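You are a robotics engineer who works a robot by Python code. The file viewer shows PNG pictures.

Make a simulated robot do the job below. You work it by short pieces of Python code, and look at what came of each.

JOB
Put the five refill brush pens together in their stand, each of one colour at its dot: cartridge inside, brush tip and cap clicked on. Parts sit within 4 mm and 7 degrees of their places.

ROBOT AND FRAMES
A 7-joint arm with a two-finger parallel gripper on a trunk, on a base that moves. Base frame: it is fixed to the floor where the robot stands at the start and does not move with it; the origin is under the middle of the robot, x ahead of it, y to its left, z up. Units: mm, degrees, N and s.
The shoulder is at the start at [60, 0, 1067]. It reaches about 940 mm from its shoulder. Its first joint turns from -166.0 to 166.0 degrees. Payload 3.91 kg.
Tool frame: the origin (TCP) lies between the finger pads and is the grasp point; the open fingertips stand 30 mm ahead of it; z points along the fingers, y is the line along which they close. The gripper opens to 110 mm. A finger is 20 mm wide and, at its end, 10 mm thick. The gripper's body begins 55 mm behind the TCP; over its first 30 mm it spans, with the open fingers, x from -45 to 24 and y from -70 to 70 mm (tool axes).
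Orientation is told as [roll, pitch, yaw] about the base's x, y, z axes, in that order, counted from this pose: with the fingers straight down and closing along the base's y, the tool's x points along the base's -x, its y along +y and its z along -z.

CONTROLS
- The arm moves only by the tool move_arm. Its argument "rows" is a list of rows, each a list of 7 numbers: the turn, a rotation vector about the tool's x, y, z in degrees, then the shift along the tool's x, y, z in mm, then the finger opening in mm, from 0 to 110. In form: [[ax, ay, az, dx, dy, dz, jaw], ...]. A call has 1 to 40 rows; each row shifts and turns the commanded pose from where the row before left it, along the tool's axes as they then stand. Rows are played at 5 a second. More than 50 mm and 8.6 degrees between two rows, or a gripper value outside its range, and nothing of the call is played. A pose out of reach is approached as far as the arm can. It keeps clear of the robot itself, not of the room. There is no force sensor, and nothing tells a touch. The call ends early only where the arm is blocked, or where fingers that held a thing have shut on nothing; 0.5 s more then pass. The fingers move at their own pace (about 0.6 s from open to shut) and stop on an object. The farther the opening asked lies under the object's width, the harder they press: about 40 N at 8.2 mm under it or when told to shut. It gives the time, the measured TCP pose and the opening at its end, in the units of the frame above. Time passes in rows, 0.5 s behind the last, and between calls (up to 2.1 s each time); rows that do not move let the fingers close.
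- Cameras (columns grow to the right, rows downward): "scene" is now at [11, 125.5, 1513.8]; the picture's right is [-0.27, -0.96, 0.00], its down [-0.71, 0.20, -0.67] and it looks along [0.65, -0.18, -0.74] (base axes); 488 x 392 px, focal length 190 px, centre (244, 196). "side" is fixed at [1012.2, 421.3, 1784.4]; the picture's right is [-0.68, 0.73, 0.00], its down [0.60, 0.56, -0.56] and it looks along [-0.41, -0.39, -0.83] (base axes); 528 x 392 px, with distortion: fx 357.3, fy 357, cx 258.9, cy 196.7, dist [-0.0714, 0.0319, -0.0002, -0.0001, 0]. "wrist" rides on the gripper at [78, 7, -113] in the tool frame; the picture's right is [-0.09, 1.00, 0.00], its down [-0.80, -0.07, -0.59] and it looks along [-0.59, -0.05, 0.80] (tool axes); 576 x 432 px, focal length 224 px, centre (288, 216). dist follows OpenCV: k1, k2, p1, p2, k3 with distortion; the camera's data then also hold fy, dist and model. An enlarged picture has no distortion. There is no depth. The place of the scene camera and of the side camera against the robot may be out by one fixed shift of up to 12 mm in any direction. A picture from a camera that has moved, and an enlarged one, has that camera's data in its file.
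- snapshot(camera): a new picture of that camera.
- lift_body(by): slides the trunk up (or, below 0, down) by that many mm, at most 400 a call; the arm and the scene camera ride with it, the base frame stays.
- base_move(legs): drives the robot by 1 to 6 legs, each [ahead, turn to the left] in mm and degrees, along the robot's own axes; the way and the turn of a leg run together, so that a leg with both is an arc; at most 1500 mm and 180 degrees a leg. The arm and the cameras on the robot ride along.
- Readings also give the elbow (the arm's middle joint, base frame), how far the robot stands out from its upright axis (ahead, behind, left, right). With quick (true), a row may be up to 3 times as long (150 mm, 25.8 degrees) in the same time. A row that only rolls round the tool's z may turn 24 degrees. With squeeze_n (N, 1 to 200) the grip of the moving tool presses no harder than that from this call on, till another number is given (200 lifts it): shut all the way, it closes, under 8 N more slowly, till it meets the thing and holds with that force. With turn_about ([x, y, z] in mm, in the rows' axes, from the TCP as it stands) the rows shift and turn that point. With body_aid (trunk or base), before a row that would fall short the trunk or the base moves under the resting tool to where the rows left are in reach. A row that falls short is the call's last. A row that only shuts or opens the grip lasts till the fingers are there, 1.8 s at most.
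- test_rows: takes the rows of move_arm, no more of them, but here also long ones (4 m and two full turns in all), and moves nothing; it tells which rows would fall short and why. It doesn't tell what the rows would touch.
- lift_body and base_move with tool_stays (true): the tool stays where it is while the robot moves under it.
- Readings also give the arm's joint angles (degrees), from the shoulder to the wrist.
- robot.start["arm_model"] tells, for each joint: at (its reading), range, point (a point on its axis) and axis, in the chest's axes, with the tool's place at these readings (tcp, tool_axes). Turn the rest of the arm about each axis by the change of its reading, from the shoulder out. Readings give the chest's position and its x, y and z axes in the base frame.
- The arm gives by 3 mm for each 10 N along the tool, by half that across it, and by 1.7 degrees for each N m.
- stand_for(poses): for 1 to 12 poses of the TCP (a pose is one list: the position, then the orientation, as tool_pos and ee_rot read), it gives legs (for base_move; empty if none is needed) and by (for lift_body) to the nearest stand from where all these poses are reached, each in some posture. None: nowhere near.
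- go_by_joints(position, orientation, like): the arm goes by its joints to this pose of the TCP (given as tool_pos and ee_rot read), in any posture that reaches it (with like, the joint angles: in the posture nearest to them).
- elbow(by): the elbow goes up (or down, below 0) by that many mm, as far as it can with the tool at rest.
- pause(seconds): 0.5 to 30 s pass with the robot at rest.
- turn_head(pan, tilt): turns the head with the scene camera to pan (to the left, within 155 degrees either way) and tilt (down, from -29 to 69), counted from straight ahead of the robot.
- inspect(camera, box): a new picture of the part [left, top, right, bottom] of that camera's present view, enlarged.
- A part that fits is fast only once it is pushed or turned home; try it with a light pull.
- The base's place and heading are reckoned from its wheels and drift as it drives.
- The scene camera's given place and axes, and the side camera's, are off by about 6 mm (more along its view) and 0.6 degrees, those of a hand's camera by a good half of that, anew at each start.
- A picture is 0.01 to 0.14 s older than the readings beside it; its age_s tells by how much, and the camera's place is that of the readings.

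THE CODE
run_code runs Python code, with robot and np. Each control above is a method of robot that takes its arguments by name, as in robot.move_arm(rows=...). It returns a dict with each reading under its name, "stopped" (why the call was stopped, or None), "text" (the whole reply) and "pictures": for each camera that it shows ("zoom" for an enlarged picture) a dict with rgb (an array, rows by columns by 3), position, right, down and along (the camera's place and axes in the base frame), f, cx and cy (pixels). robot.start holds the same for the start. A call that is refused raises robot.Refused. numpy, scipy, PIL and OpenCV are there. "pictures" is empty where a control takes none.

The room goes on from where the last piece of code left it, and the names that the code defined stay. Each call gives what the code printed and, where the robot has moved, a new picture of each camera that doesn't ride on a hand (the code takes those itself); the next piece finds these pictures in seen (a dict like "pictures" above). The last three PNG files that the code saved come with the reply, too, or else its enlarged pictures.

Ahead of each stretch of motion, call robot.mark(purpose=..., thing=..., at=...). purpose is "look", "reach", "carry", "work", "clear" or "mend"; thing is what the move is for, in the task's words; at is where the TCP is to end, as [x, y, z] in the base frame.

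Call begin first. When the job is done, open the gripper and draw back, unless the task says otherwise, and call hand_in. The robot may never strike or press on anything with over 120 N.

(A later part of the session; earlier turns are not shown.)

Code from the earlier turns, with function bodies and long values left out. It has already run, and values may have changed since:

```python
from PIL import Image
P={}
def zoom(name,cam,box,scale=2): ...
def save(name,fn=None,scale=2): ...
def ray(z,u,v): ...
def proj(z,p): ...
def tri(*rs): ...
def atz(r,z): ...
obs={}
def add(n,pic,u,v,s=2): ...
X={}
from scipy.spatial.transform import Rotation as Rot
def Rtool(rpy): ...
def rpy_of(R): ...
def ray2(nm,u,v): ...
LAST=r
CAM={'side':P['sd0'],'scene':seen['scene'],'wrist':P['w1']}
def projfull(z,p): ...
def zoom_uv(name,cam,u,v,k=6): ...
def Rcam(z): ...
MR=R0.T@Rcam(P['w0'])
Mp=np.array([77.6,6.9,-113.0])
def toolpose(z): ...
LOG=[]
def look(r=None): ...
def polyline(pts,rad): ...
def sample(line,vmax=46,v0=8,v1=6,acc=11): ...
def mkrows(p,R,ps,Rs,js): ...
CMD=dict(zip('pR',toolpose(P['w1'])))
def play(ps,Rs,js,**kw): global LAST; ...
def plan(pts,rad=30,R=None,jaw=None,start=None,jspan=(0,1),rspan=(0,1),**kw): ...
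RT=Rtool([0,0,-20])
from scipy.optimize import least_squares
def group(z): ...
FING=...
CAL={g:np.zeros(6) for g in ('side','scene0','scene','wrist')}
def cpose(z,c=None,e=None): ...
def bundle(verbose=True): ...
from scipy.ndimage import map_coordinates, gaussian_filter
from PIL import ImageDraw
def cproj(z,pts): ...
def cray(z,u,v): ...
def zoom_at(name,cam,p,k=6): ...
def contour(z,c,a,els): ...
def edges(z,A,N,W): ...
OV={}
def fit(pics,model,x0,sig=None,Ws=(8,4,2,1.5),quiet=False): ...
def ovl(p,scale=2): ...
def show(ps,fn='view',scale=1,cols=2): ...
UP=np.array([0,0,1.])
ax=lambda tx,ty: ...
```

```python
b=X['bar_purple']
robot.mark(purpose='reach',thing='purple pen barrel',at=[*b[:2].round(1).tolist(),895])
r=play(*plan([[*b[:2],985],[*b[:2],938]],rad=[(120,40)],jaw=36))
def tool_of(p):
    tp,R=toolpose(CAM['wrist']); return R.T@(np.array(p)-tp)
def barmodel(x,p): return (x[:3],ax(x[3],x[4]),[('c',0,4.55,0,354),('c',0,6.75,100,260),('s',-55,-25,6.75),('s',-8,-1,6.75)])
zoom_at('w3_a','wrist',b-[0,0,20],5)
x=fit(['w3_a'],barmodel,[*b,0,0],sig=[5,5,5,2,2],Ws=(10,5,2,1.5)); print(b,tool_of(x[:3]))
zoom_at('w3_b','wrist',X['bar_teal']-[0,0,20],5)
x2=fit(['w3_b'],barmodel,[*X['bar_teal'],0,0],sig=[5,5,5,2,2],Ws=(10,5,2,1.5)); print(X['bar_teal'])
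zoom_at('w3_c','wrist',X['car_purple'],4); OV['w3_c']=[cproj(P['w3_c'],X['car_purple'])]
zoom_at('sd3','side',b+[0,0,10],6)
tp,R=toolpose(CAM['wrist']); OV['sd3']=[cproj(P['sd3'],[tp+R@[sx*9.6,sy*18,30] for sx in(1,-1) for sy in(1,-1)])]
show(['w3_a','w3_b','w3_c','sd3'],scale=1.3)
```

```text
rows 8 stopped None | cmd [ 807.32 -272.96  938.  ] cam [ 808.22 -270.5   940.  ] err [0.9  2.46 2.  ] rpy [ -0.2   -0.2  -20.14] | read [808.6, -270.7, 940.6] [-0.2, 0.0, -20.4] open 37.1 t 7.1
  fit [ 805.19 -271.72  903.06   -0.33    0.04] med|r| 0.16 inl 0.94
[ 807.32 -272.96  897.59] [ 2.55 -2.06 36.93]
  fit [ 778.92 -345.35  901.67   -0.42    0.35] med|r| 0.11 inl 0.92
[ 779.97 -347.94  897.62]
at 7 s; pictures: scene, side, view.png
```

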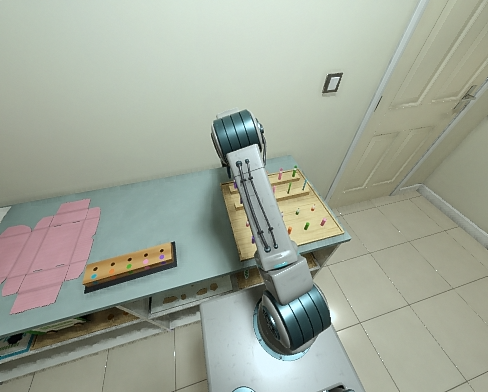

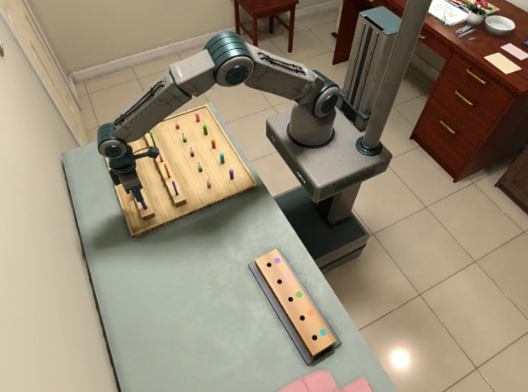

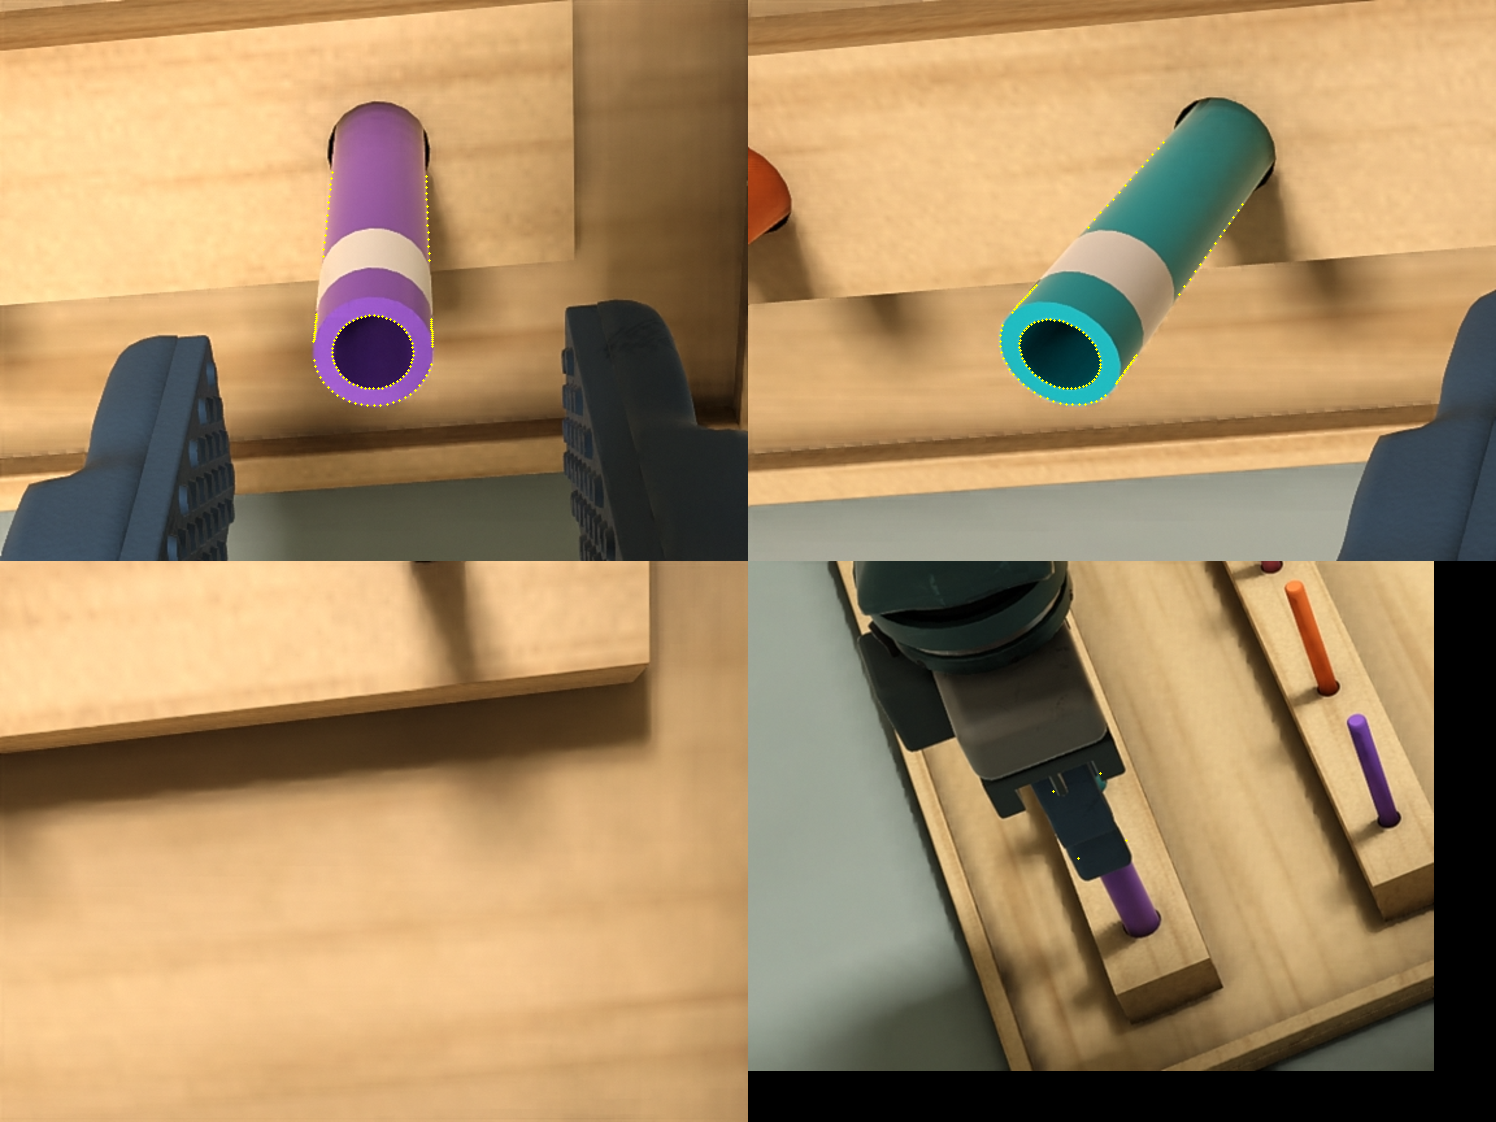

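```python
GAM=1.0
def setgam(g):
    global GAM; GAM=g
    for z in P.values(): z.pop('_g',None)
def edges(z,A,N,W):
    if '_g' not in z: z['_g']=gaussian_filter(255*(z['rgb'].astype(np.float32)/255)**GAM,(0.7,0.7,0))
    im=z['_g']; s=np.arange(-W-2,W+2.01,0.25); T=np.c_[-N[:,1],N[:,0]]
    prof=0
    for k in (-1,0,1):
        Q=A[:,None,:]+k*T[:,None,:]+s[None,:,None]*N[:,None,:]-0.5
        prof=prof+np.stack([map_coordinates(im[...,ch],[Q[...,1],Q[...,0]],order=1,mode='nearest') for ch in range(3)],-1)/3
    g=np.linalg.norm(prof[:,6:]-prof[:,:-6],axis=2); sm=s[3:-3]
    gi=np.where(np.abs(sm)[None]<=W+0.3,g,0)
    i=gi.argmax(1); gm=gi.max(1)
    w=np.clip(g-0.5*gm[:,None],0,None)*(np.abs(sm[None]-sm[i][:,None])<=2); off=(w*sm).sum(1)/np.maximum(w.sum(1),1e-9)
    H,Wd=im.shape[:2]
    ok=(gm>3.5)&(np.abs(sm[i])<W+0.2)&(A[:,0]>2)&(A[:,0]<Wd-2)&(A[:,1]>2)&(A[:,1]<H-2)
    return A+off[:,None]*N,ok
for g in (1.0,2.2):
    setgam(g); print('gamma',g)
    for c,p in [('purple','w3_a'),('teal','w3_b'),('teal','w2_c'),('teal','sd_a'),('teal','s1_a')]:
        print(p,end='');fit([p],lambda x,p:(np.r_[x[:2],897.6],ax(x[2],x[3]),[('c',0,x[5],0,354),('c',0,x[4],100,260),('s',-55,-25,x[4]),('s',-8,-1,x[4])]),[*X['bar_'+c][:2],0,0,6.9,4.7],sig=[5,5,.3,.3,1,1],Ws=(3,2,1.5))
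    for p in ['sd_s','s1_s','sc_s']:
        print(p,end='');fit([p],lambda x,p:(np.r_[x[:2],837.5],UP,[('c',0,x[2],0,354)]),[*X['hole_green'][:2],7.2],Ws=(3,2,1.5))
```

```text
gamma 1.0
w3_a  fit [ 807.66 -272.97   -0.16   -0.03    7.01    4.7 ] med|r| 0.15 inl 0.94
w3_b  fit [ 780.04 -348.3    -0.26   -0.04    6.92    4.71] med|r| 0.10 inl 0.92
w2_c  fit [ 780.4  -348.33   -0.06   -0.04    6.71    4.56] med|r| 0.12 inl 0.91
sd_a  fit [ 780.19 -348.38   -0.1     0.03    6.75    4.54] med|r| 0.08 inl 1.00
s1_a  fit [ 779.94 -348.1     0.08    0.1     6.65    4.37] med|r| 0.05 inl 0.79
sd_s  fit [721.92 262.38   7.01] med|r| 0.02 inl 1.00
s1_s  fit [721.9  262.3    7.16] med|r| 0.06 inl 1.00
sc_s  fit [721.75 262.26   7.03] med|r| 0.03 inl 1.00
gamma 2.2
w3_a  fit [ 807.65 -272.97   -0.08   -0.05    6.99    4.73] med|r| 0.11 inl 0.91
w3_b  fit [ 780.03 -348.3    -0.29    0.02    6.97    4.74] med|r| 0.15 inl 0.92
w2_c  fit [ 780.38 -348.33   -0.06   -0.02    6.82    4.67] med|r| 0.11 inl 0.92
sd_a  fit [ 780.16 -348.41   -0.08    0.06    6.94    4.68] med|r| 0.12 inl 1.00
s1_a  fit [ 779.89 -348.08    0.09    0.12    6.76    4.42] med|r| 0.05 inl 0.79
sd_s  fit [721.95 262.38   7.21] med|r| 0.03 inl 1.00
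s1_s  fit [721.89 262.28   7.2 ] med|r| 0.06 inl 1.00
sc_s  fit [721.76 262.24   7.17] med|r| 0.04 inl 1.00
at 7 s; pictures: none, as the robot has not moved
```

```python
setgam(2.2)
def sync():
    p,R=toolpose(CAM['wrist']); CMD.update(p=p,R=R)
def cat(*pl):
    return [sum([list(q[k]) for q in pl],[]) for k in range(3)]
def endof(pl): return (pl[0][-1],pl[1][-1],pl[2][-1])
def hold(st,j,n=1): return [st[0]]*n,[st[1]]*n,[j]*n
def mark(purpose,thing,at): robot.mark(purpose=purpose,thing=thing,at=[round(float(a),1) for a in at])
def barmodel(x,p): return (x[:3],ax(x[3],x[4]),[('c',0,4.74,0,354),('c',0,6.99,100,260),('s',-55,-25,6.99),('s',-8,-1,6.99)])
sync()
g=np.array([807.65,-272.97,895])
a=plan([g],R=RT,vmax=20,v1=4,acc=6)
r=play(*cat(a,hold(endof(a),0)),squeeze_n=25)
zoom_at('g1','wrist',g-[0,0,35],3.5)
def heldbar(x,p): return (x[:3],ax(x[3],x[4]),[('c',0,4.74,0,354),('c',0,6.99,-60,60),('c',0,6.99,130,230),('s',-66,-52,6.99)])
x=fit(['g1'],heldbar,[*g[:2],897.6,0,0],sig=[3,3,.3,2,2]); print(tool_of(x[:3]))
show(['g1'],scale=2)
```

```text
rows 5 stopped None | cmd [ 807.65 -272.97  895.  ] cam [ 808.09 -275.52  893.92] err [ 0.44 -2.55 -1.08] rpy [  0.74   0.22 -19.93] | read [809.1, -274.9, 894.9] [0.7, 0.2, -20.0] open 13.3 t 9.7
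  fit [ 807.75 -273.44  897.63    0.43    0.72] med|r| 0.46 inl 0.25
[ 1.04  1.89 -3.68]
at 10 s; pictures: scene, side, view.png
```

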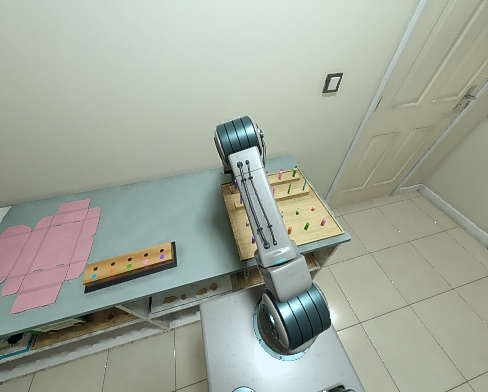

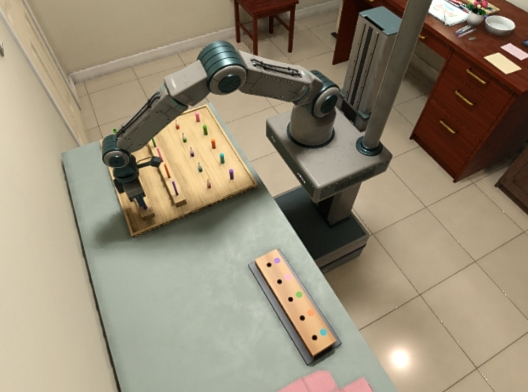

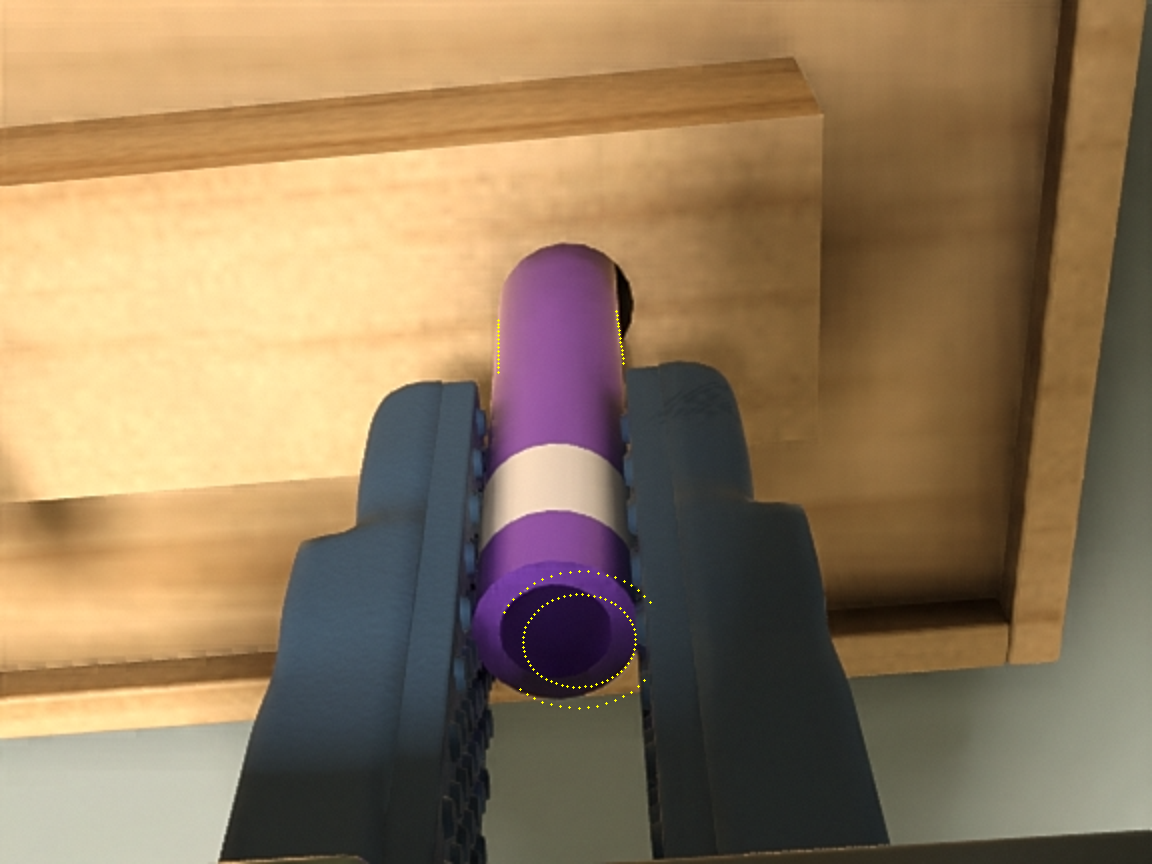

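```python
print(LAST['text'])
p,R=look(); print(p,rpy_of(R))
OV.clear(); zoom_at('g1b','wrist',g-[0,0,35],3.5)
x=fit(['g1b'],heldbar,[*p[:2],897.6,0,0],sig=[3,3,.3,2,2],Ws=(12,6,3,1.5)); print(tool_of(x[:3]))
print('corner',atz(cray(P['g1'],821/2,115/2),829),atz(cray(P['w3_a'],572/1.3,0),829), atz(cray(P['w3_a'],574/1.3,260/1.3),829), atz(cray(P['g1'],818/2,441/2),829))
for l in LOG: print(l[0],l[2],rpy_of(l[3]),l[4],l[5])
print(seen['scene']['position'],seen['scene']['along']*1000)
show(['g1','g1b'],scale=1.3)
```

```text
clock: 9.7
tool_pos: [809.1, -274.9, 894.9]
ee_rot: [0.7, 0.2, -20.0]
opening: 13.3
joint angles: [-8.4, 50.2, -16.2, 79.4, 16.5, 53.0, -12.3]
elbow: [547.1, -129.8, 1280.6]
joints allow a turn about the tool's z of: [210.0, -200.0]
trunk travel left (down, up): [-512.0, 98.0]
robot x, y, heading: [181.6, -30.7, -20.1]
stands out: [722.0, 257.0, 258.0, 258.0]
chest position: [186.5, -33.9, 1068.0]
chest axes: [[0.9386, -0.345, -0.0001], [0.345, 0.9386, -0.0003], [0.0003, 0.0003, 1.0]]
head pan, tilt: [-15.6, 47.9]
[ 808.09 -275.52  893.92] [  0.74   0.22 -19.93]
  fit [ 808.23 -274.77  897.63    0.38   -0.32] med|r| 0.27 inl 0.34
[ 0.14  0.8  -3.7 ]
corner [ 798.61 -238.25  829.  ] [ 799.58 -238.17  829.  ] [ 837.33 -252.11  829.  ] [ 836.65 -251.79  829.  ]
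[ 640. -300. 1045.] [ 641.31 -298.47 1046.79] [ -0.28  -0.12 -19.96] [641.7, -298.7, 1048.5] [-0.2, -0.2, -20.0]
[ 807.32 -272.96  938.  ] [ 808.22 -270.5   940.  ] [ -0.2   -0.2  -20.14] [808.6, -270.7, 940.6] [-0.2, 0.0, -20.4]
[ 807.65 -272.97  895.  ] [ 808.09 -275.52  893.92] [  0.74   0.22 -19.93] [809.1, -274.9, 894.9] [0.7, 0.2, -20.0]
[ 239.8   81.  1514.3] [ 543.6 -392.5 -741.9]
at 10 s; pictures: view.png
```

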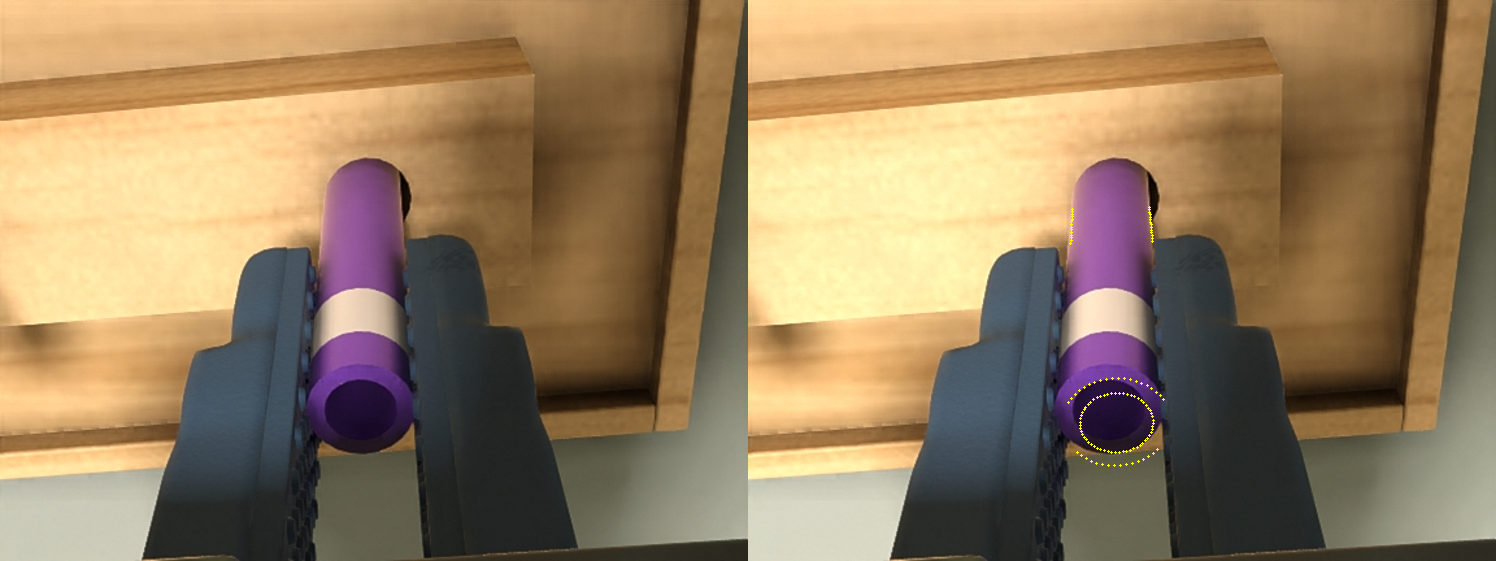

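```python
def play(ps,Rs,js,**kw):
    global LAST
    rows=mkrows(CMD['p'],CMD['R'],ps,Rs,js)
    r=robot.move_arm(rows=rows,**kw); LAST=r
    CMD.update(p=np.array(ps[-1]),R=Rs[-1],j=js[-1])
    p,R=look(); LOG.append((CMD['p'].copy(),CMD['R'].copy(),p,R,r['tool_pos'],r['ee_rot'],r['joint angles']))
    print('rows',len(rows),'stopped',r['stopped'],'| cmd',CMD['p'].round(2),'cam',p.round(2),'err',(p-CMD['p']).round(2),'rpy',rpy_of(R).round(2),'| read',r['tool_pos'],'open',r['opening'],'t',r['clock'],'q',r['joint angles'])
    if r['stopped']: print(r['text']); raise RuntimeError('stopped')
    return r
CMD.update(p=np.array([807.95,-274.3,894.6]),R=Rtool([0.1,0.1,-19.9]))
h=X['hole_purple']
mark('carry','purple pen barrel',[*h[:2],900])
a=plan([[807.7,-273,903],[807.7,-273,985],[*h[:2],985],[*h[:2],936]],rad=[4,(55,120),(120,35)],R=RT,v0=5,v1=4)
r=play(*a)
def heldshot(nm,L,tgt,k=5):
    tp,R=toolpose(CAM['wrist']); b=tp+R@[0,0,L]; m=(b+tgt)/2
    CAM['scene']=robot.snapshot(camera='scene')['pictures']['scene']
    zoom_at(nm+'w','wrist',m+[0,0,10],k); zoom_at(nm+'c','scene',m+[0,0,15],6); zoom_at(nm+'d','side',m,6)
    return [nm+'w',nm+'c',nm+'d']
pp=heldshot('h1',88,h)
for p in pp: save(p)
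```

```text
rows 16 stopped None | cmd [686.53 152.07 936.  ] cam [686.33 149.45 935.39] err [-0.2  -2.62 -0.61] rpy [  0.11   0.22 -19.99] | read [686.2, 149.7, 936.1] open 13.3 t 13.4 q [-55.2, 31.2, -13.5, 107.2, 10.6, 42.8, 35.7]
at 13 s; pictures: scene, side, h1w.png, h1c.png, h1d.png
```

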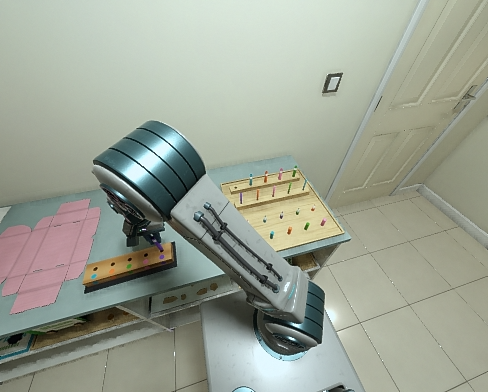

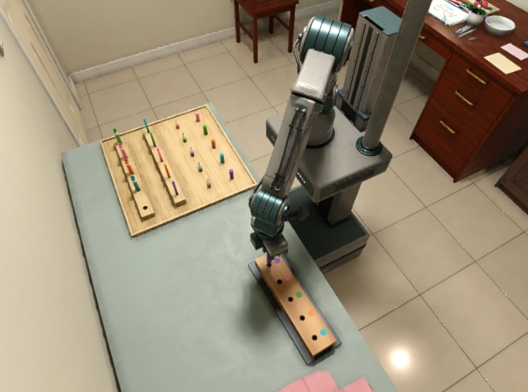

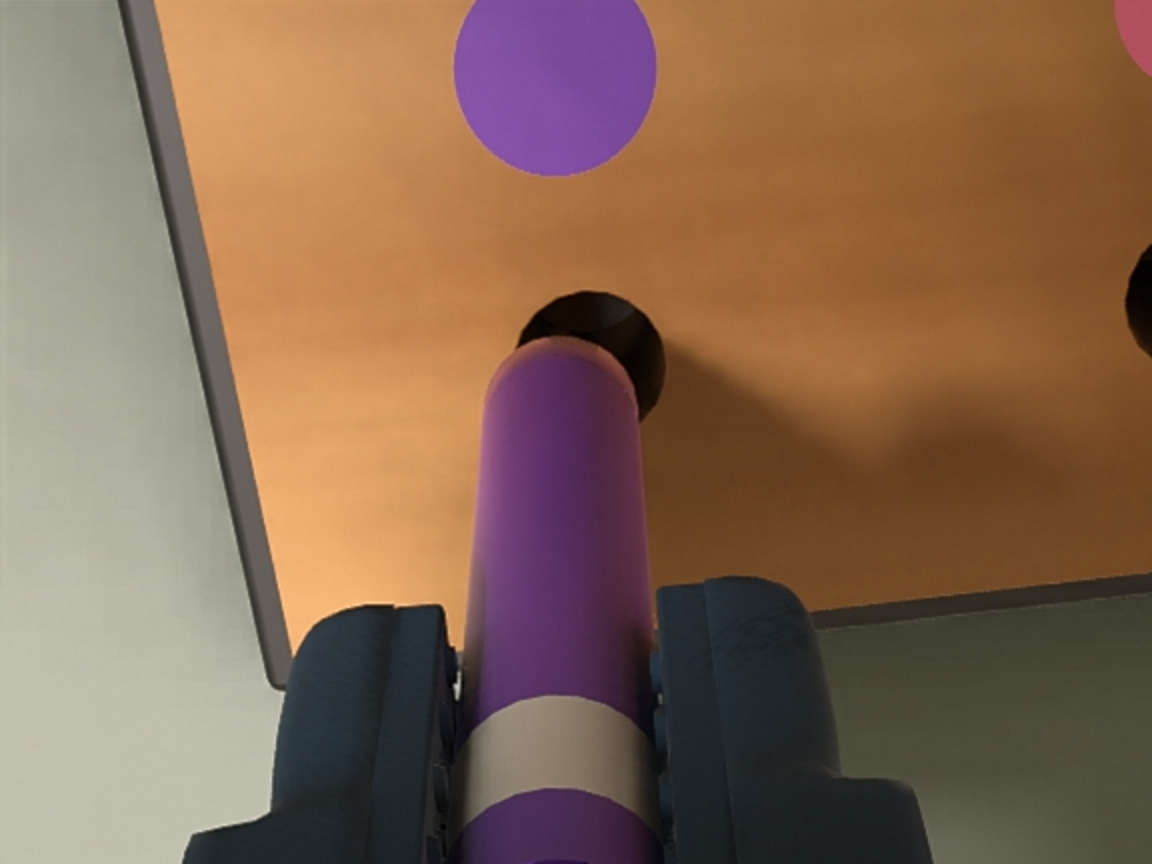

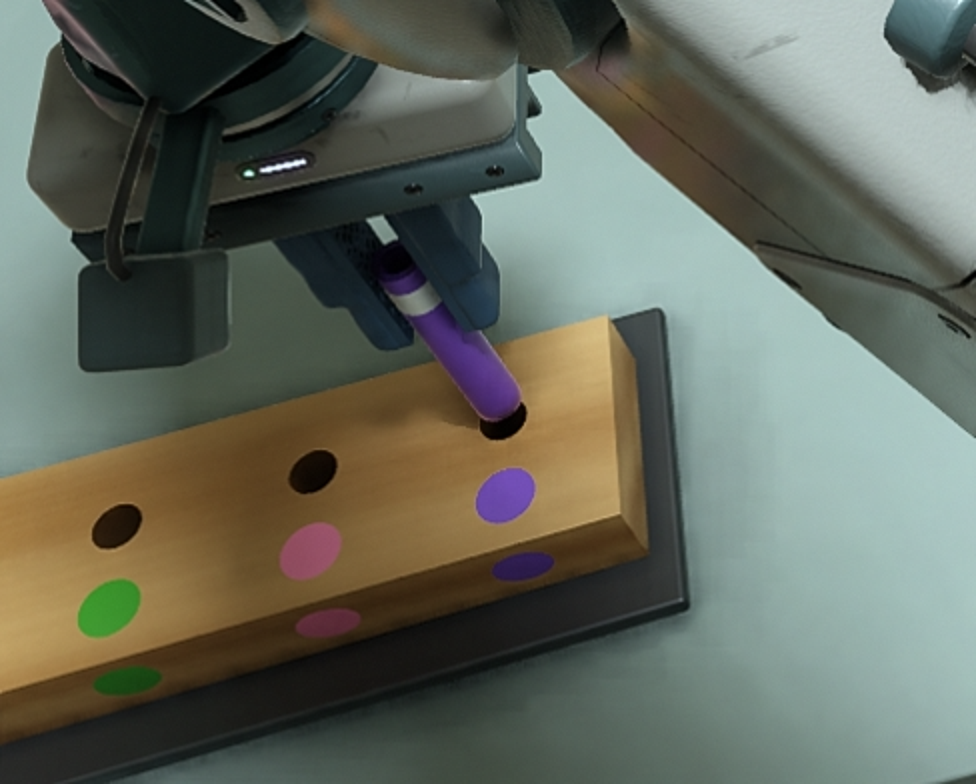

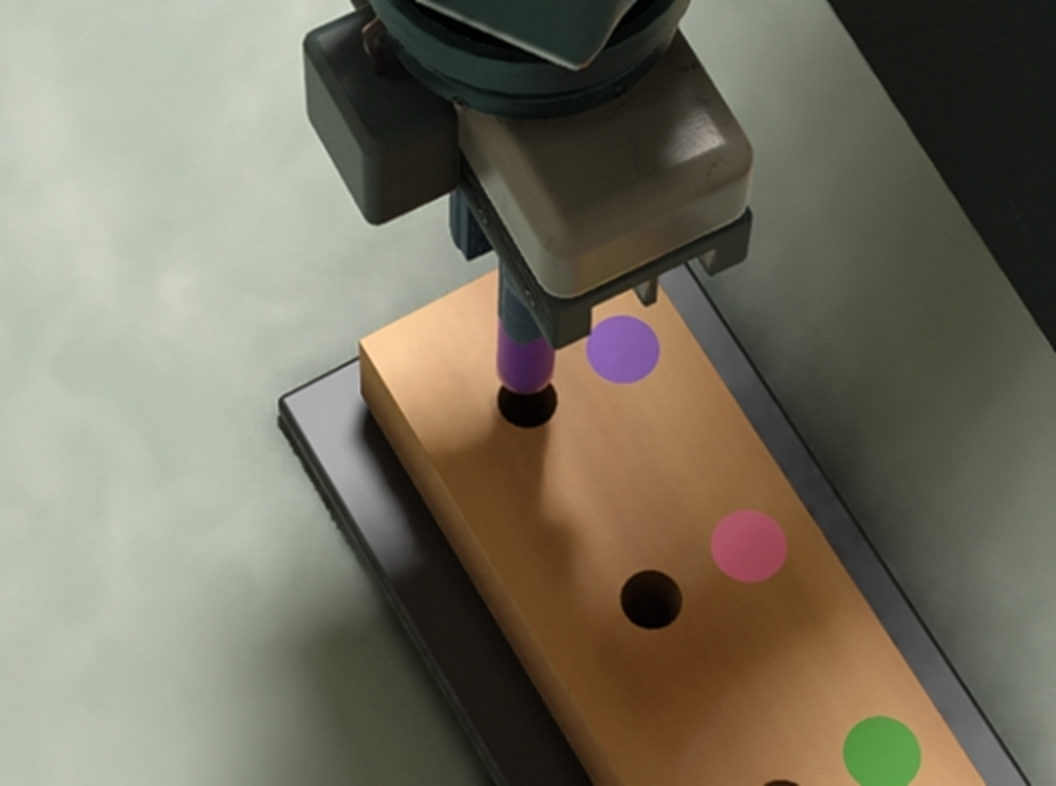

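```python
import itertools
def grad(z):
    if '_gx' not in z:
        im=z['rgb'].astype(np.float32)
        z['_gx']=gaussian_filter(im,(1.2,1.2,0),order=(0,1,0)); z['_gy']=gaussian_filter(im,(1.2,1.2,0),order=(1,0,0))
    return z['_gx'],z['_gy']
def score(z,A,N):
    gx,gy=grad(z); H,W=gx.shape[:2]; u=np.floor(A[:,0]).astype(int); v=np.floor(A[:,1]).astype(int)
    ok=(u>=0)&(u<W)&(v>=0)&(v<H); u=u[ok];v=v[ok];N=N[ok]
    g=np.linalg.norm(gx[v,u]*N[:,:1]+gy[v,u]*N[:,1:],axis=1)
    return np.log1p(g/3).sum()
def coarse(pics,model,x0,rng):
    best=(-1,None); x0=np.array(x0,float)
    for d in itertools.product(*[np.arange(-a,a+1e-6,s) for _,a,s in rng]):
        x=x0.copy()
        for (k,_,_),dd in zip(rng,d): x[k]+=dd
        sc=sum(score(P[p],*contour(P[p],*model(x,p))) for p in pics)
        if sc>best[0]: best=(sc,x)
    return best[1]
COL=['purple','pink','green','orange','teal']
for c in COL:
    x=fit(['sd_s','s1_s','sc_s'],lambda x,p:(np.r_[x[:2],837.75],UP,[('c',0,x[2],0,354)]),[*X['dot_'+c][:2],9.1],Ws=(3,2,1.5)); X['dot_'+c]=np.r_[x[:2],837.75]
    x=fit(['sd_s','s1_s','sc_s'],lambda x,p:(np.r_[x[:2],837.5],UP,[('c',0,x[2],0,354)]),[*X['hole_'+c][:2],7.2],Ws=(3,2,1.5)); X['hole_'+c]=np.r_[x[:2],837.5]
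print('wrist dot/hole')
fit(['h1w'],lambda x,p:(np.r_[x[:2],837.75],UP,[('c',0,x[2],0,354)]),[*X['dot_purple'][:2],9.0])
fit(['h1w'],lambda x,p:(np.r_[x[:2],837.5],UP,[('c',0,x[2],-130,60)]),[*X['hole_purple'][:2],7.2])
show(['h1w'],scale=2)
```

```text
fit [660.75 160.41   8.78] med|r| 0.05 inl 1.00
  fit [686.36 152.09   7.19] med|r| 0.05 inl 1.00
  fit [678.58 215.5    8.92] med|r| 0.05 inl 1.00
  fit [704.13 207.2    7.22] med|r| 0.08 inl 1.00
  fit [696.33 270.64   8.93] med|r| 0.04 inl 1.00
  fit [721.88 262.3    7.19] med|r| 0.09 inl 1.00
  fit [714.   325.75   8.87] med|r| 0.09 inl 1.00
  fit [739.62 317.38   7.19] med|r| 0.08 inl 1.00
  fit [731.84 380.83   8.99] med|r| 0.09 inl 1.00
  fit [757.39 372.46   7.2 ] med|r| 0.11 inl 1.00
wrist dot/hole
  fit [661.08 160.77   8.9 ] med|r| 0.04 inl 0.71
  fit [686.56 152.52   7.27] med|r| 0.14 inl 1.00
at 13 s; pictures: view.png
```

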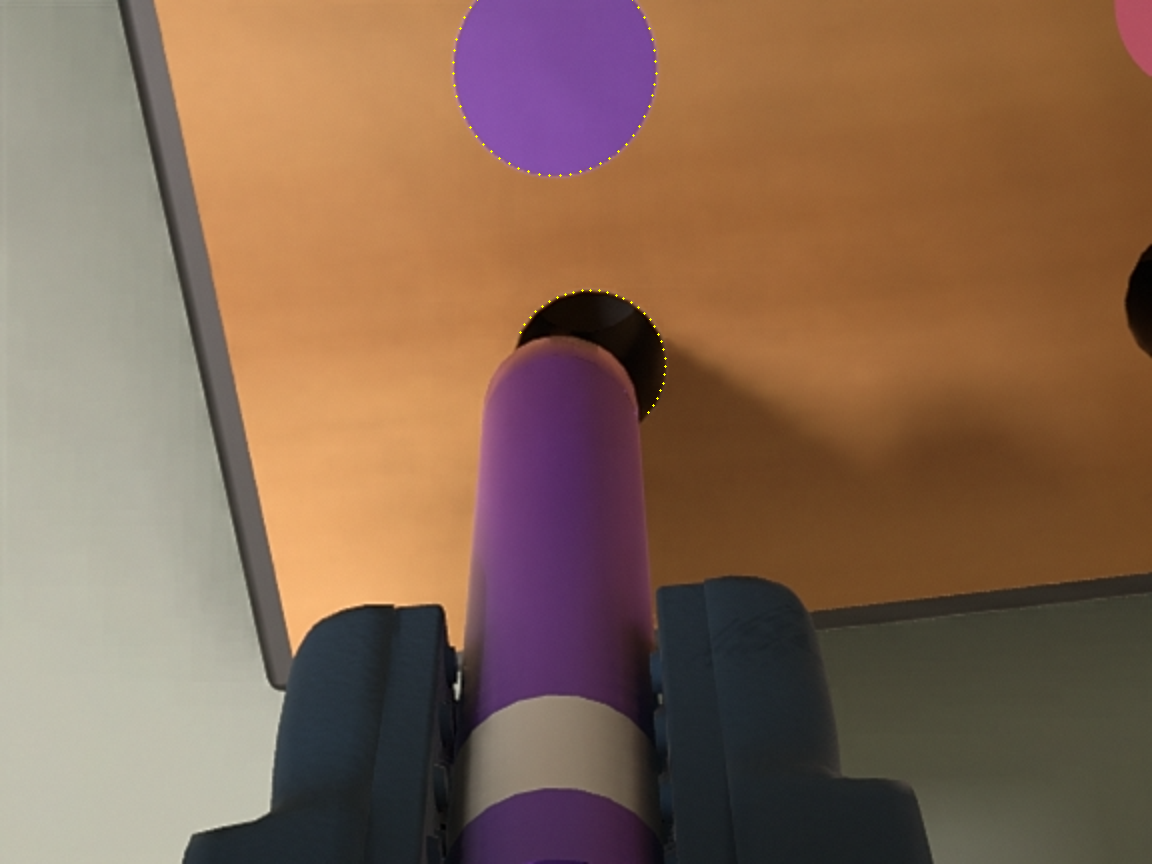

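```python
def cpose(z,c=None,e=None):
    if c is None and e is None and '_cp' in z: o,R=z['_cp']; return o+z.get('_t',0),R
    plain=c is None and e is None
    c=CAL[group(z)] if c is None else c
    if e is not None: c=c+e
    if '_R' not in z: z['_R']=Rcam(z)
    R=z['_R']; o,R2=np.array(z['position'])+R@c[:3], R@Rot.from_rotvec(np.radians(c[3:])).as_matrix()
    if plain: z['_cp']=(o,R2); o=o+z.get('_t',0)
    return o,R2
contour1=contour
def contour(z,*m):
    if len(m)==3 and isinstance(m[0],np.ndarray): return contour1(z,*m)
    o=[contour1(z,*k) for k in m]; return np.vstack([a for a,_ in o]),np.vstack([b for _,b in o])
FILLED=set()
def inview(z,p,m=0):
    u,v=cproj(z,p)[0]; H,W=z['rgb'].shape[:2]; return -m<u<W+m and -m<v<H+m
def register(p,quiet=False):
    z=P[p]; z['_t']=np.zeros(3); m=30 if group(z)=='wrist' else -10
    fs=[(X['dot_'+c],8.92) for c in COL if inview(z,X['dot_'+c],m)]+[(X['hole_'+c],7.22) for c in COL if c not in FILLED and inview(z,X['hole_'+c],m)]
    if not fs: print('no marks',p); return
    model=lambda x,p:tuple((c+np.r_[x,0],UP,[('c',0,r,0,354)]) for c,r in fs)
    x=coarse([p],model,[0,0],[(0,1.8,.3),(1,1.8,.3)])
    x=fit([p],model,x,Ws=(2.5,1.5),quiet=True); z['_t']=-np.r_[x,0]
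    if not quiet: print('  reg',p,x,'q %.2f'%fit.q)
    return x
OV.clear()
for p in pp: register(p)
zoom_at('h1t','wrist',toolpose(CAM['wrist'])[0]-[0,0,20],4); P['h1t']['_t']=P['h1w']['_t']
def m(x,p):
    L=x[5]
    els={'w':[('s',5,30,7.0),('c',0,x[6],-50,50)],'c':[('s',5,45,6.9),('c',0,x[6],-40,40)],'d':[('s',5,35,6.95),('c',0,x[6],-40,40)],'t':[('c',L,4.74,0,354),('c',L,6.99,-60,60),('c',L,6.99,130,230)]}[p[-1]]
    return x[:3],ax(x[3],x[4]),els
tp,R=toolpose(CAM['wrist']); b=tp+R@[0,0,88.6]
x0=[*b,0,0,92.3,6]
x0=coarse(pp+['h1t'],m,x0,[(0,2,.4),(1,2,.4),(5,3,1)])
x=fit(pp+['h1t'],m,x0,sig=[3,3,3,2,2,3,1],Ws=(5,3,2,1.5))
print('offset',x[:3]-X['hole_purple'],'in tool',tool_of(x[:3]-P['h1w']['_t']),tool_of(x[:3]+ax(x[3],x[4])*x[5]-P['h1w']['_t']))
show(pp+['h1t'],scale=1.4)
```

```text
reg h1w [0.3  0.38] q 0.33
  reg h1c [0. 0.] q 0.95
  reg h1d [0. 0.] q 0.88
  fit [684.8  149.79 849.85  -0.59   0.01  89.01   6.89] med|r| 0.25 inl 0.53
offset [-1.56 -2.3  12.35] in tool [ 1.08  0.1  85.54] [ 2.28 -0.03 -3.47]
at 13 s; pictures: view.png
```

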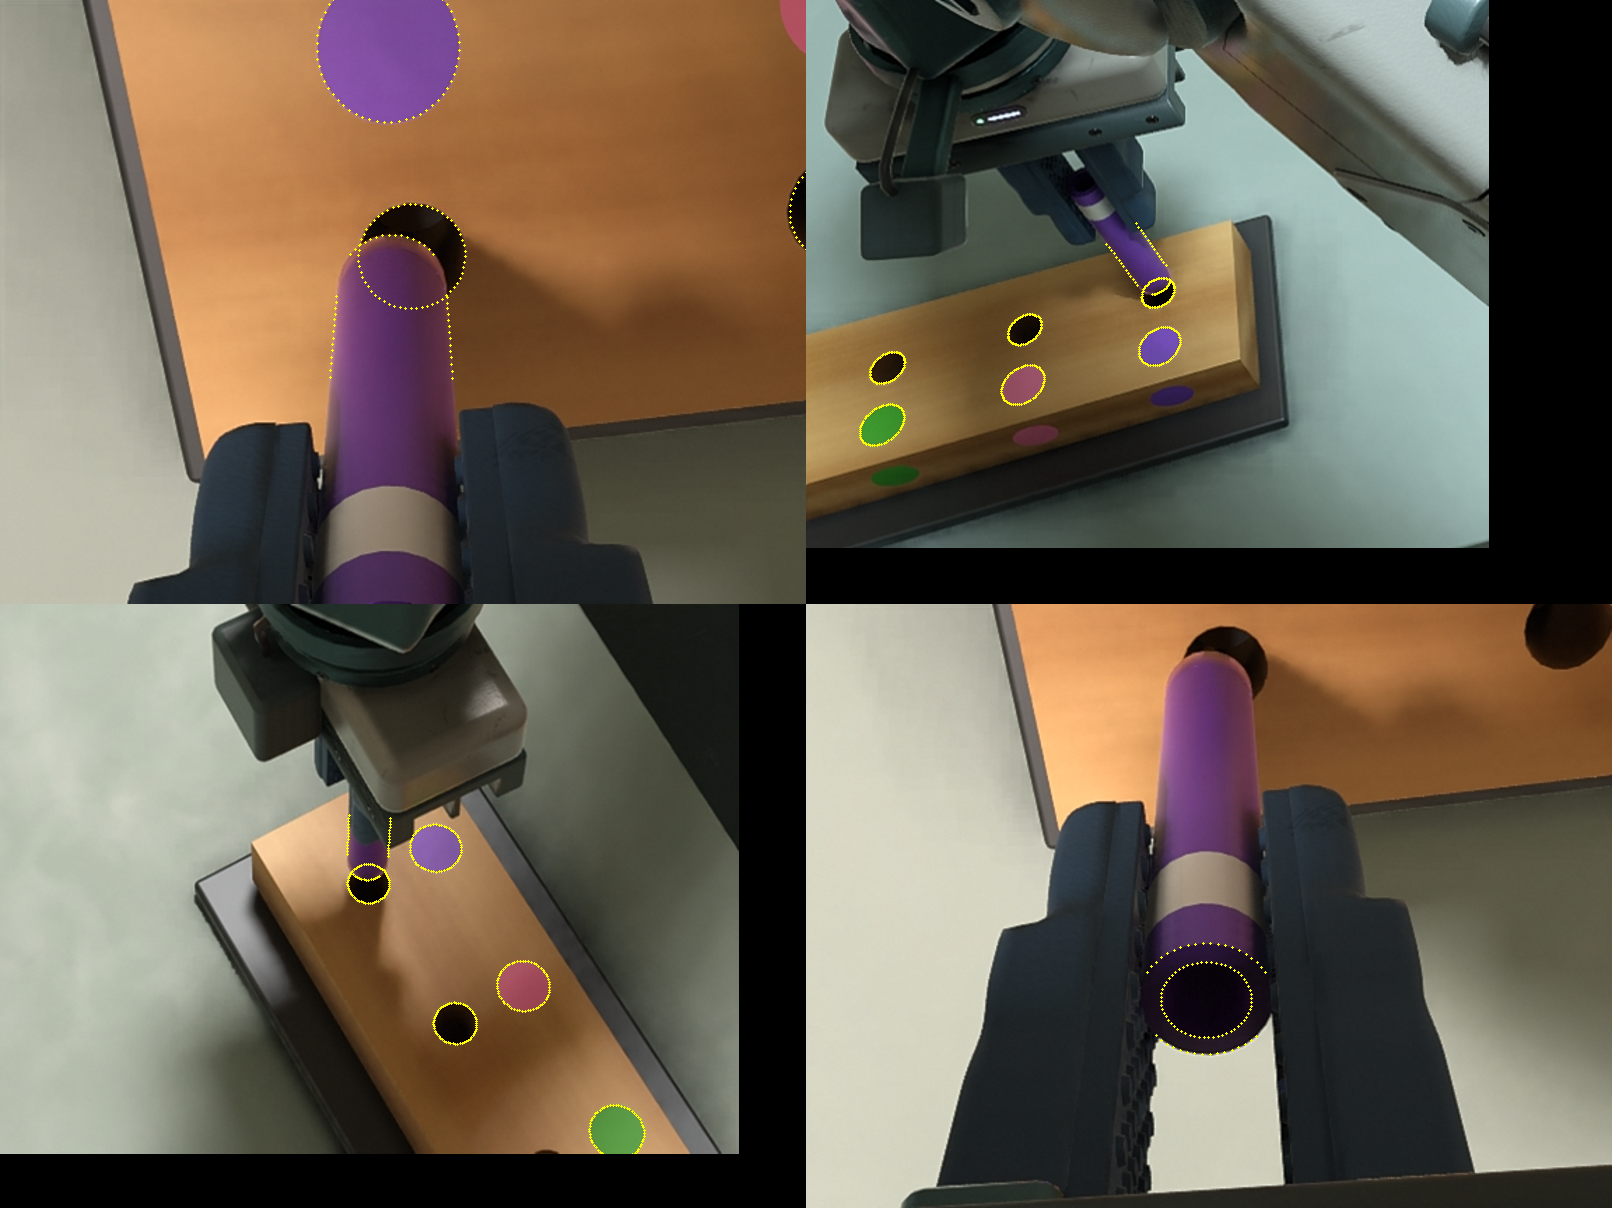

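```python
def fit(pics,model,x0,sig=None,Ws=(8,4,2,1.5),quiet=False,start=None):
    x0=np.array(x0,float); x=x0.copy() if start is None else np.array(start,float)
    sig=np.full(len(x),50.) if sig is None else np.array(sig,float)
    for W in Ws:
        E=[]
        for p in pics:
            A,N=contour(P[p],*model(x,p)); e,ok=edges(P[p],A,N,W); E.append((e,ok))
        def res(x):
            out=[]
            for p,(e,ok) in zip(pics,E):
                A,N=contour(P[p],*model(x,p)); out.append(((e-A)*N).sum(1)[ok])
            return out
        fs=max(0.3,W/5)
        def rr(d):
            r=np.concatenate(res(x+d)); return np.r_[np.sign(r)*fs*np.sqrt(np.log1p((r/fs)**2)),(x+d-x0)/sig]
        x=x+least_squares(rr,np.zeros(len(x)),x_scale=np.minimum(sig,1),diff_step=None,jac='3-point',ftol=1e-5,xtol=1e-5).x
    rs=res(x); r=np.concatenate(rs); tot=sum(len(ok) for e,ok in E)
    for p,(e,ok) in zip(pics,E): OV.setdefault(p,[]).append(contour(P[p],*model(x,p))[0])
    q=(np.abs(r)<0.6).sum()/tot
    if not quiet: print('  fit',x,'med|r| %.2f inl'%np.median(np.abs(r)),{p:round(float((np.abs(a)<0.6).sum()/len(e[1])),2) for p,a,e in zip(pics,rs,E)})
    fit.q=q
    return x
OV.clear()
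for p in pp: register(p)
P['h1t']['_t']=P['h1w']['_t']; OV.clear()
def m(x,p):
    L=x[5]
    els={'w':[('s',6,30,7.0),('c',0,x[6],-65,65)],'c':[('s',6,40,6.9),('c',0,x[6],-30,30)],'d':[('s',6,25,6.95),('c',0,x[6],-60,60)],'t':[('c',L,4.74,0,354),('c',L,6.99,-60,60),('c',L,6.99,130,230),('c',L-x[7],7.02,-70,70),('c',L-x[8],7.02,-70,70)]}[p[-1]]
    return x[:3],ax(x[3],x[4]),els
x0=[684.4,149.9,847.5,-.3,0,91.3,5.8,10,22]
x0=coarse(pp+['h1t'],m,x0,[(7,2,.4),(8,2,.4)])
x=fit(pp+['h1t'],m,x0,sig=[3,3,3,2,2,3,1,3,3],Ws=(4,3,2,1.5))
print('offset',x[:3]-X['hole_purple'],'in tool',tool_of(x[:3]-P['h1w']['_t']),tool_of(x[:3]+ax(x[3],x[4])*x[5]-P['h1w']['_t']))
def showc(ps,c,half=22,size=500,fn='view'):
    out=Image.new('RGB',(size*len(ps),size))
    for k,p in enumerate(ps):
        z=P[p]; o,_=cpose(z); u,v=cproj(z,c)[0]; hw=half*z['f']/((c-o)@z['along']); s=size/(2*hw)
        im=Image.fromarray(z['rgb']).transform((size,size),Image.EXTENT,(u-hw,v-hw,u+hw,v+hw),Image.BICUBIC); d=ImageDraw.Draw(im)
        for A in OV.get(p,[]):
            for a,b in (A-[u-hw,v-hw])*s-0.5: d.ellipse([a-1,b-1,a+1,b+1],fill=(255,255,0))
        out.paste(im,(k*size,0))
    out.save(fn+'.png')
showc(pp,x[:3])
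```

```text
reg h1w [0.3  0.38] q 0.33
  reg h1c [-0.03  0.13] q 0.95
  reg h1d [-0.08 -0.1 ] q 0.88
  fit [684.79 149.79 849.9   -0.6    0.01  89.01   6.9    8.1   20.04] med|r| 0.17 inl {'h1w': 0.73, 'h1c': 0.53, 'h1d': 0.67, 'h1t': 0.48}
offset [-1.57 -2.3  12.4 ] in tool [ 1.09  0.1  85.5 ] [ 2.32 -0.03 -3.52]
at 13 s; pictures: view.png
```

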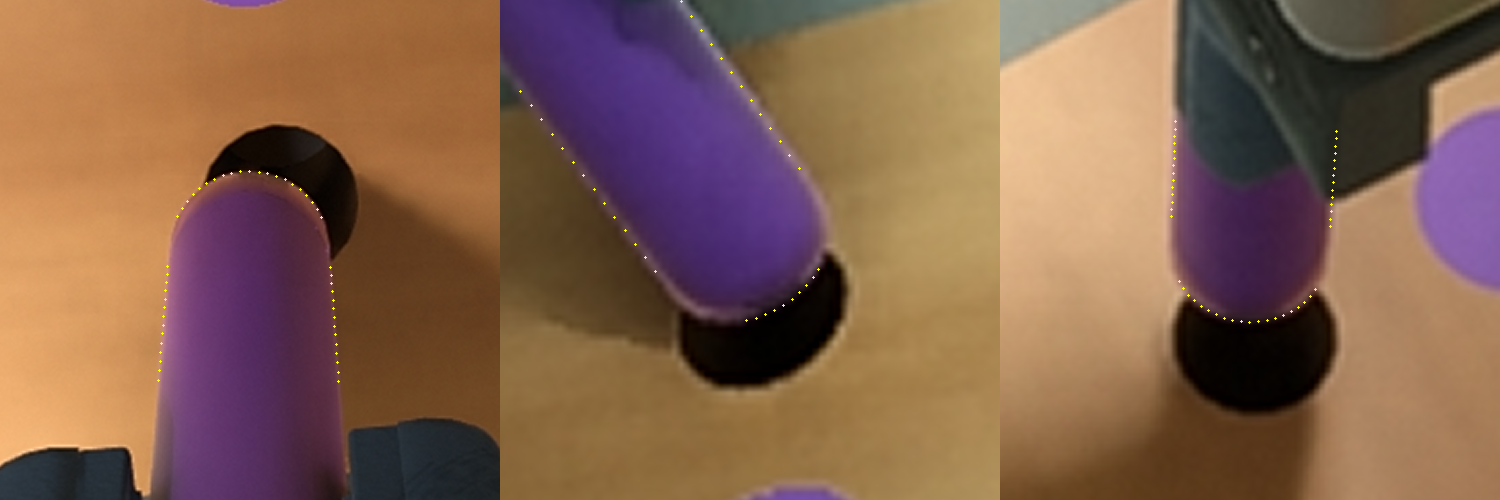

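```python
def corrected(pt,axis,goal,gaxis=UP):
    # commanded pose that takes the held point pt (with axis) to goal (with gaxis)
    a=axis/np.linalg.norm(axis); g=gaxis/np.linalg.norm(gaxis); dR=Rot.from_rotvec(np.cross(a,g)).as_matrix()
    tp,R=toolpose(CAM['wrist'])
    return CMD['p']+(goal+dR@(tp-pt)-tp), dR@CMD['R']
def measure_bar(c,prev=None,tag='h'):
    OV.clear(); h=X['hole_'+c]
    pp=heldshot(tag,88,h)
    for p in pp: register(p)
    tp,R=toolpose(CAM['wrist']); T=P[tag+'w']['_t']
    zoom_at(tag+'t','wrist',tp-[0,0,20],4); P[tag+'t']['_t']=T; OV.clear()
    def m(x,p):
        L=89.0
        els={'w':[('s',4,30,7.0),('c',0,6.9,-65,65)],'c':[('s',4,36,6.9),('c',0,6.9,-30,30)],'d':[('s',3,22,6.95),('c',0,6.9,-60,60)],'t':[('c',L,4.74,0,354),('c',L,6.99,-60,60),('c',L,6.99,130,230),('c',L-BAND[0],7.02,-70,70),('c',L-BAND[1],7.02,-70,70)]}[p[-1]]
        return x[:3],ax(x[3],x[4]),els
    b0,t0=prev if prev is not None else (np.array([0,0,86.4]),np.array([0,0,-2.6]))
    b=tp+R@b0+T; d=R@(t0-b0); x0=np.array([*b,*np.degrees(d[:2]/d[2])]); al=pp+[tag+'t']
    xs=coarse(al,m,x0,[(0,2.4,.4),(1,1.2,.4),(2,1.5,.75)]) if prev is None else coarse(al,m,x0,[(0,.8,.4),(1,.8,.4),(2,.75,.75)])
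    x=fit(al,m,x0,sig=[3,3,3,2,2],Ws=(5,3,2,1.5),start=xs)
    it=(tool_of(x[:3]-T),tool_of(x[:3]+ax(x[3],x[4])*89-T))
    print('offset',x[:3]-h,'tilt',x[3:],'in tool',*it)
    showc(pp,x[:3]); return x,it
BAND=(8.1,20.04)
it=(np.array([1.09,.1,85.5]),np.array([2.32,-.03,-3.52]))
h=X['hole_purple']
q,Q=corrected(x[:3],ax(x[3],x[4]),h+[0,0,4.5])
r=play(*plan([q],R=Q,vmax=5,v0=4,v1=2,acc=2))
x,it=measure_bar('purple',it)
```

```text
rows 3 stopped None | cmd [688.99 154.35 928.08] cam [686.89 152.5  928.1 ] err [-2.11 -1.85  0.02] rpy [ -0.37   0.33 -20.02] | read [688.5, 151.8, 928.1] open 13.3 t 14.3 q [-55.3, 32.5, -13.4, 106.6, 10.6, 42.5, 36.0]
  reg hw [-0.67  0.61] q 0.55
  reg hc [ 0.06 -0.14] q 0.93
  reg hd [ 0.14 -0.  ] q 0.75
  fit [686.23 151.91 841.55  -0.16   0.31] med|r| 0.21 inl {'hw': 0.92, 'hc': 0.61, 'hd': 0.56, 'ht': 0.35}
offset [-0.12 -0.18  4.05] tilt [-0.16  0.31] in tool [ 0.76  0.12 86.56] [ 1.67 -0.08 -2.44]
at 14 s; pictures: scene, side, view.png
```

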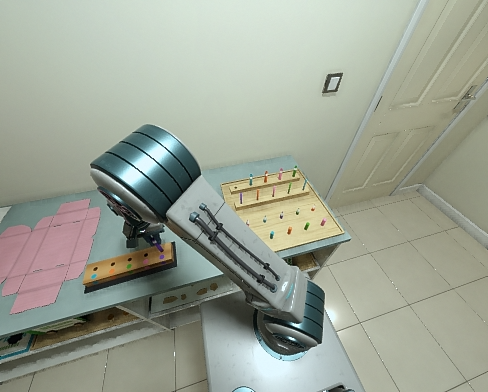

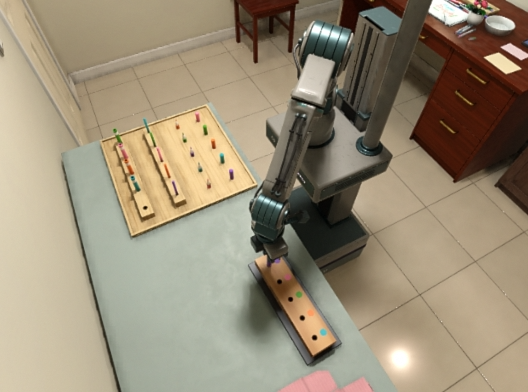

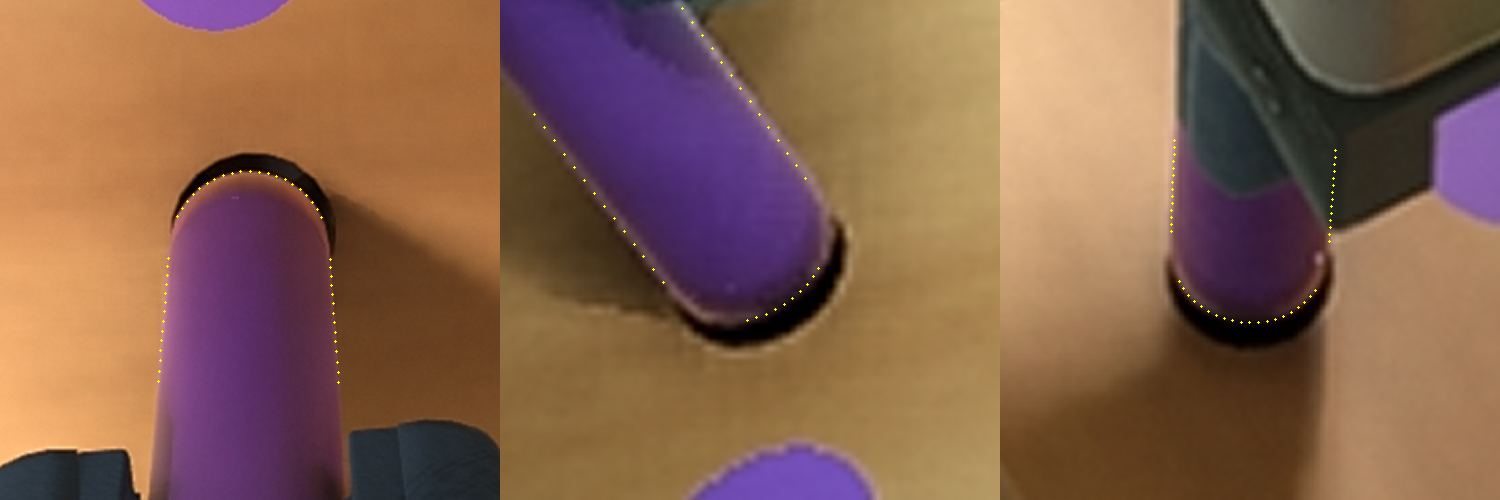

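```python
z=P['h1w']; im=np.clip(z['rgb'][130:230,240:350].astype(float)*5,0,255).astype(np.uint8)
Image.fromarray(im).resize((880,800),Image.BICUBIC).save('view.png')
for zz in (805,807.5,810,812.5,815):
    A,_=contour(z,np.r_[X['hole_purple'][:2],zz],UP,[('c',0,7.25,179,181)]); print(zz,(A[1]-[240,130])*8)
```

```text
805 [430.11 273.03]
807.5 [431.18 304.6 ]
810 [432.27 336.7 ]
812.5 [433.38 369.34]
815 [434.51 402.54]
at 14 s; pictures: view.png
```

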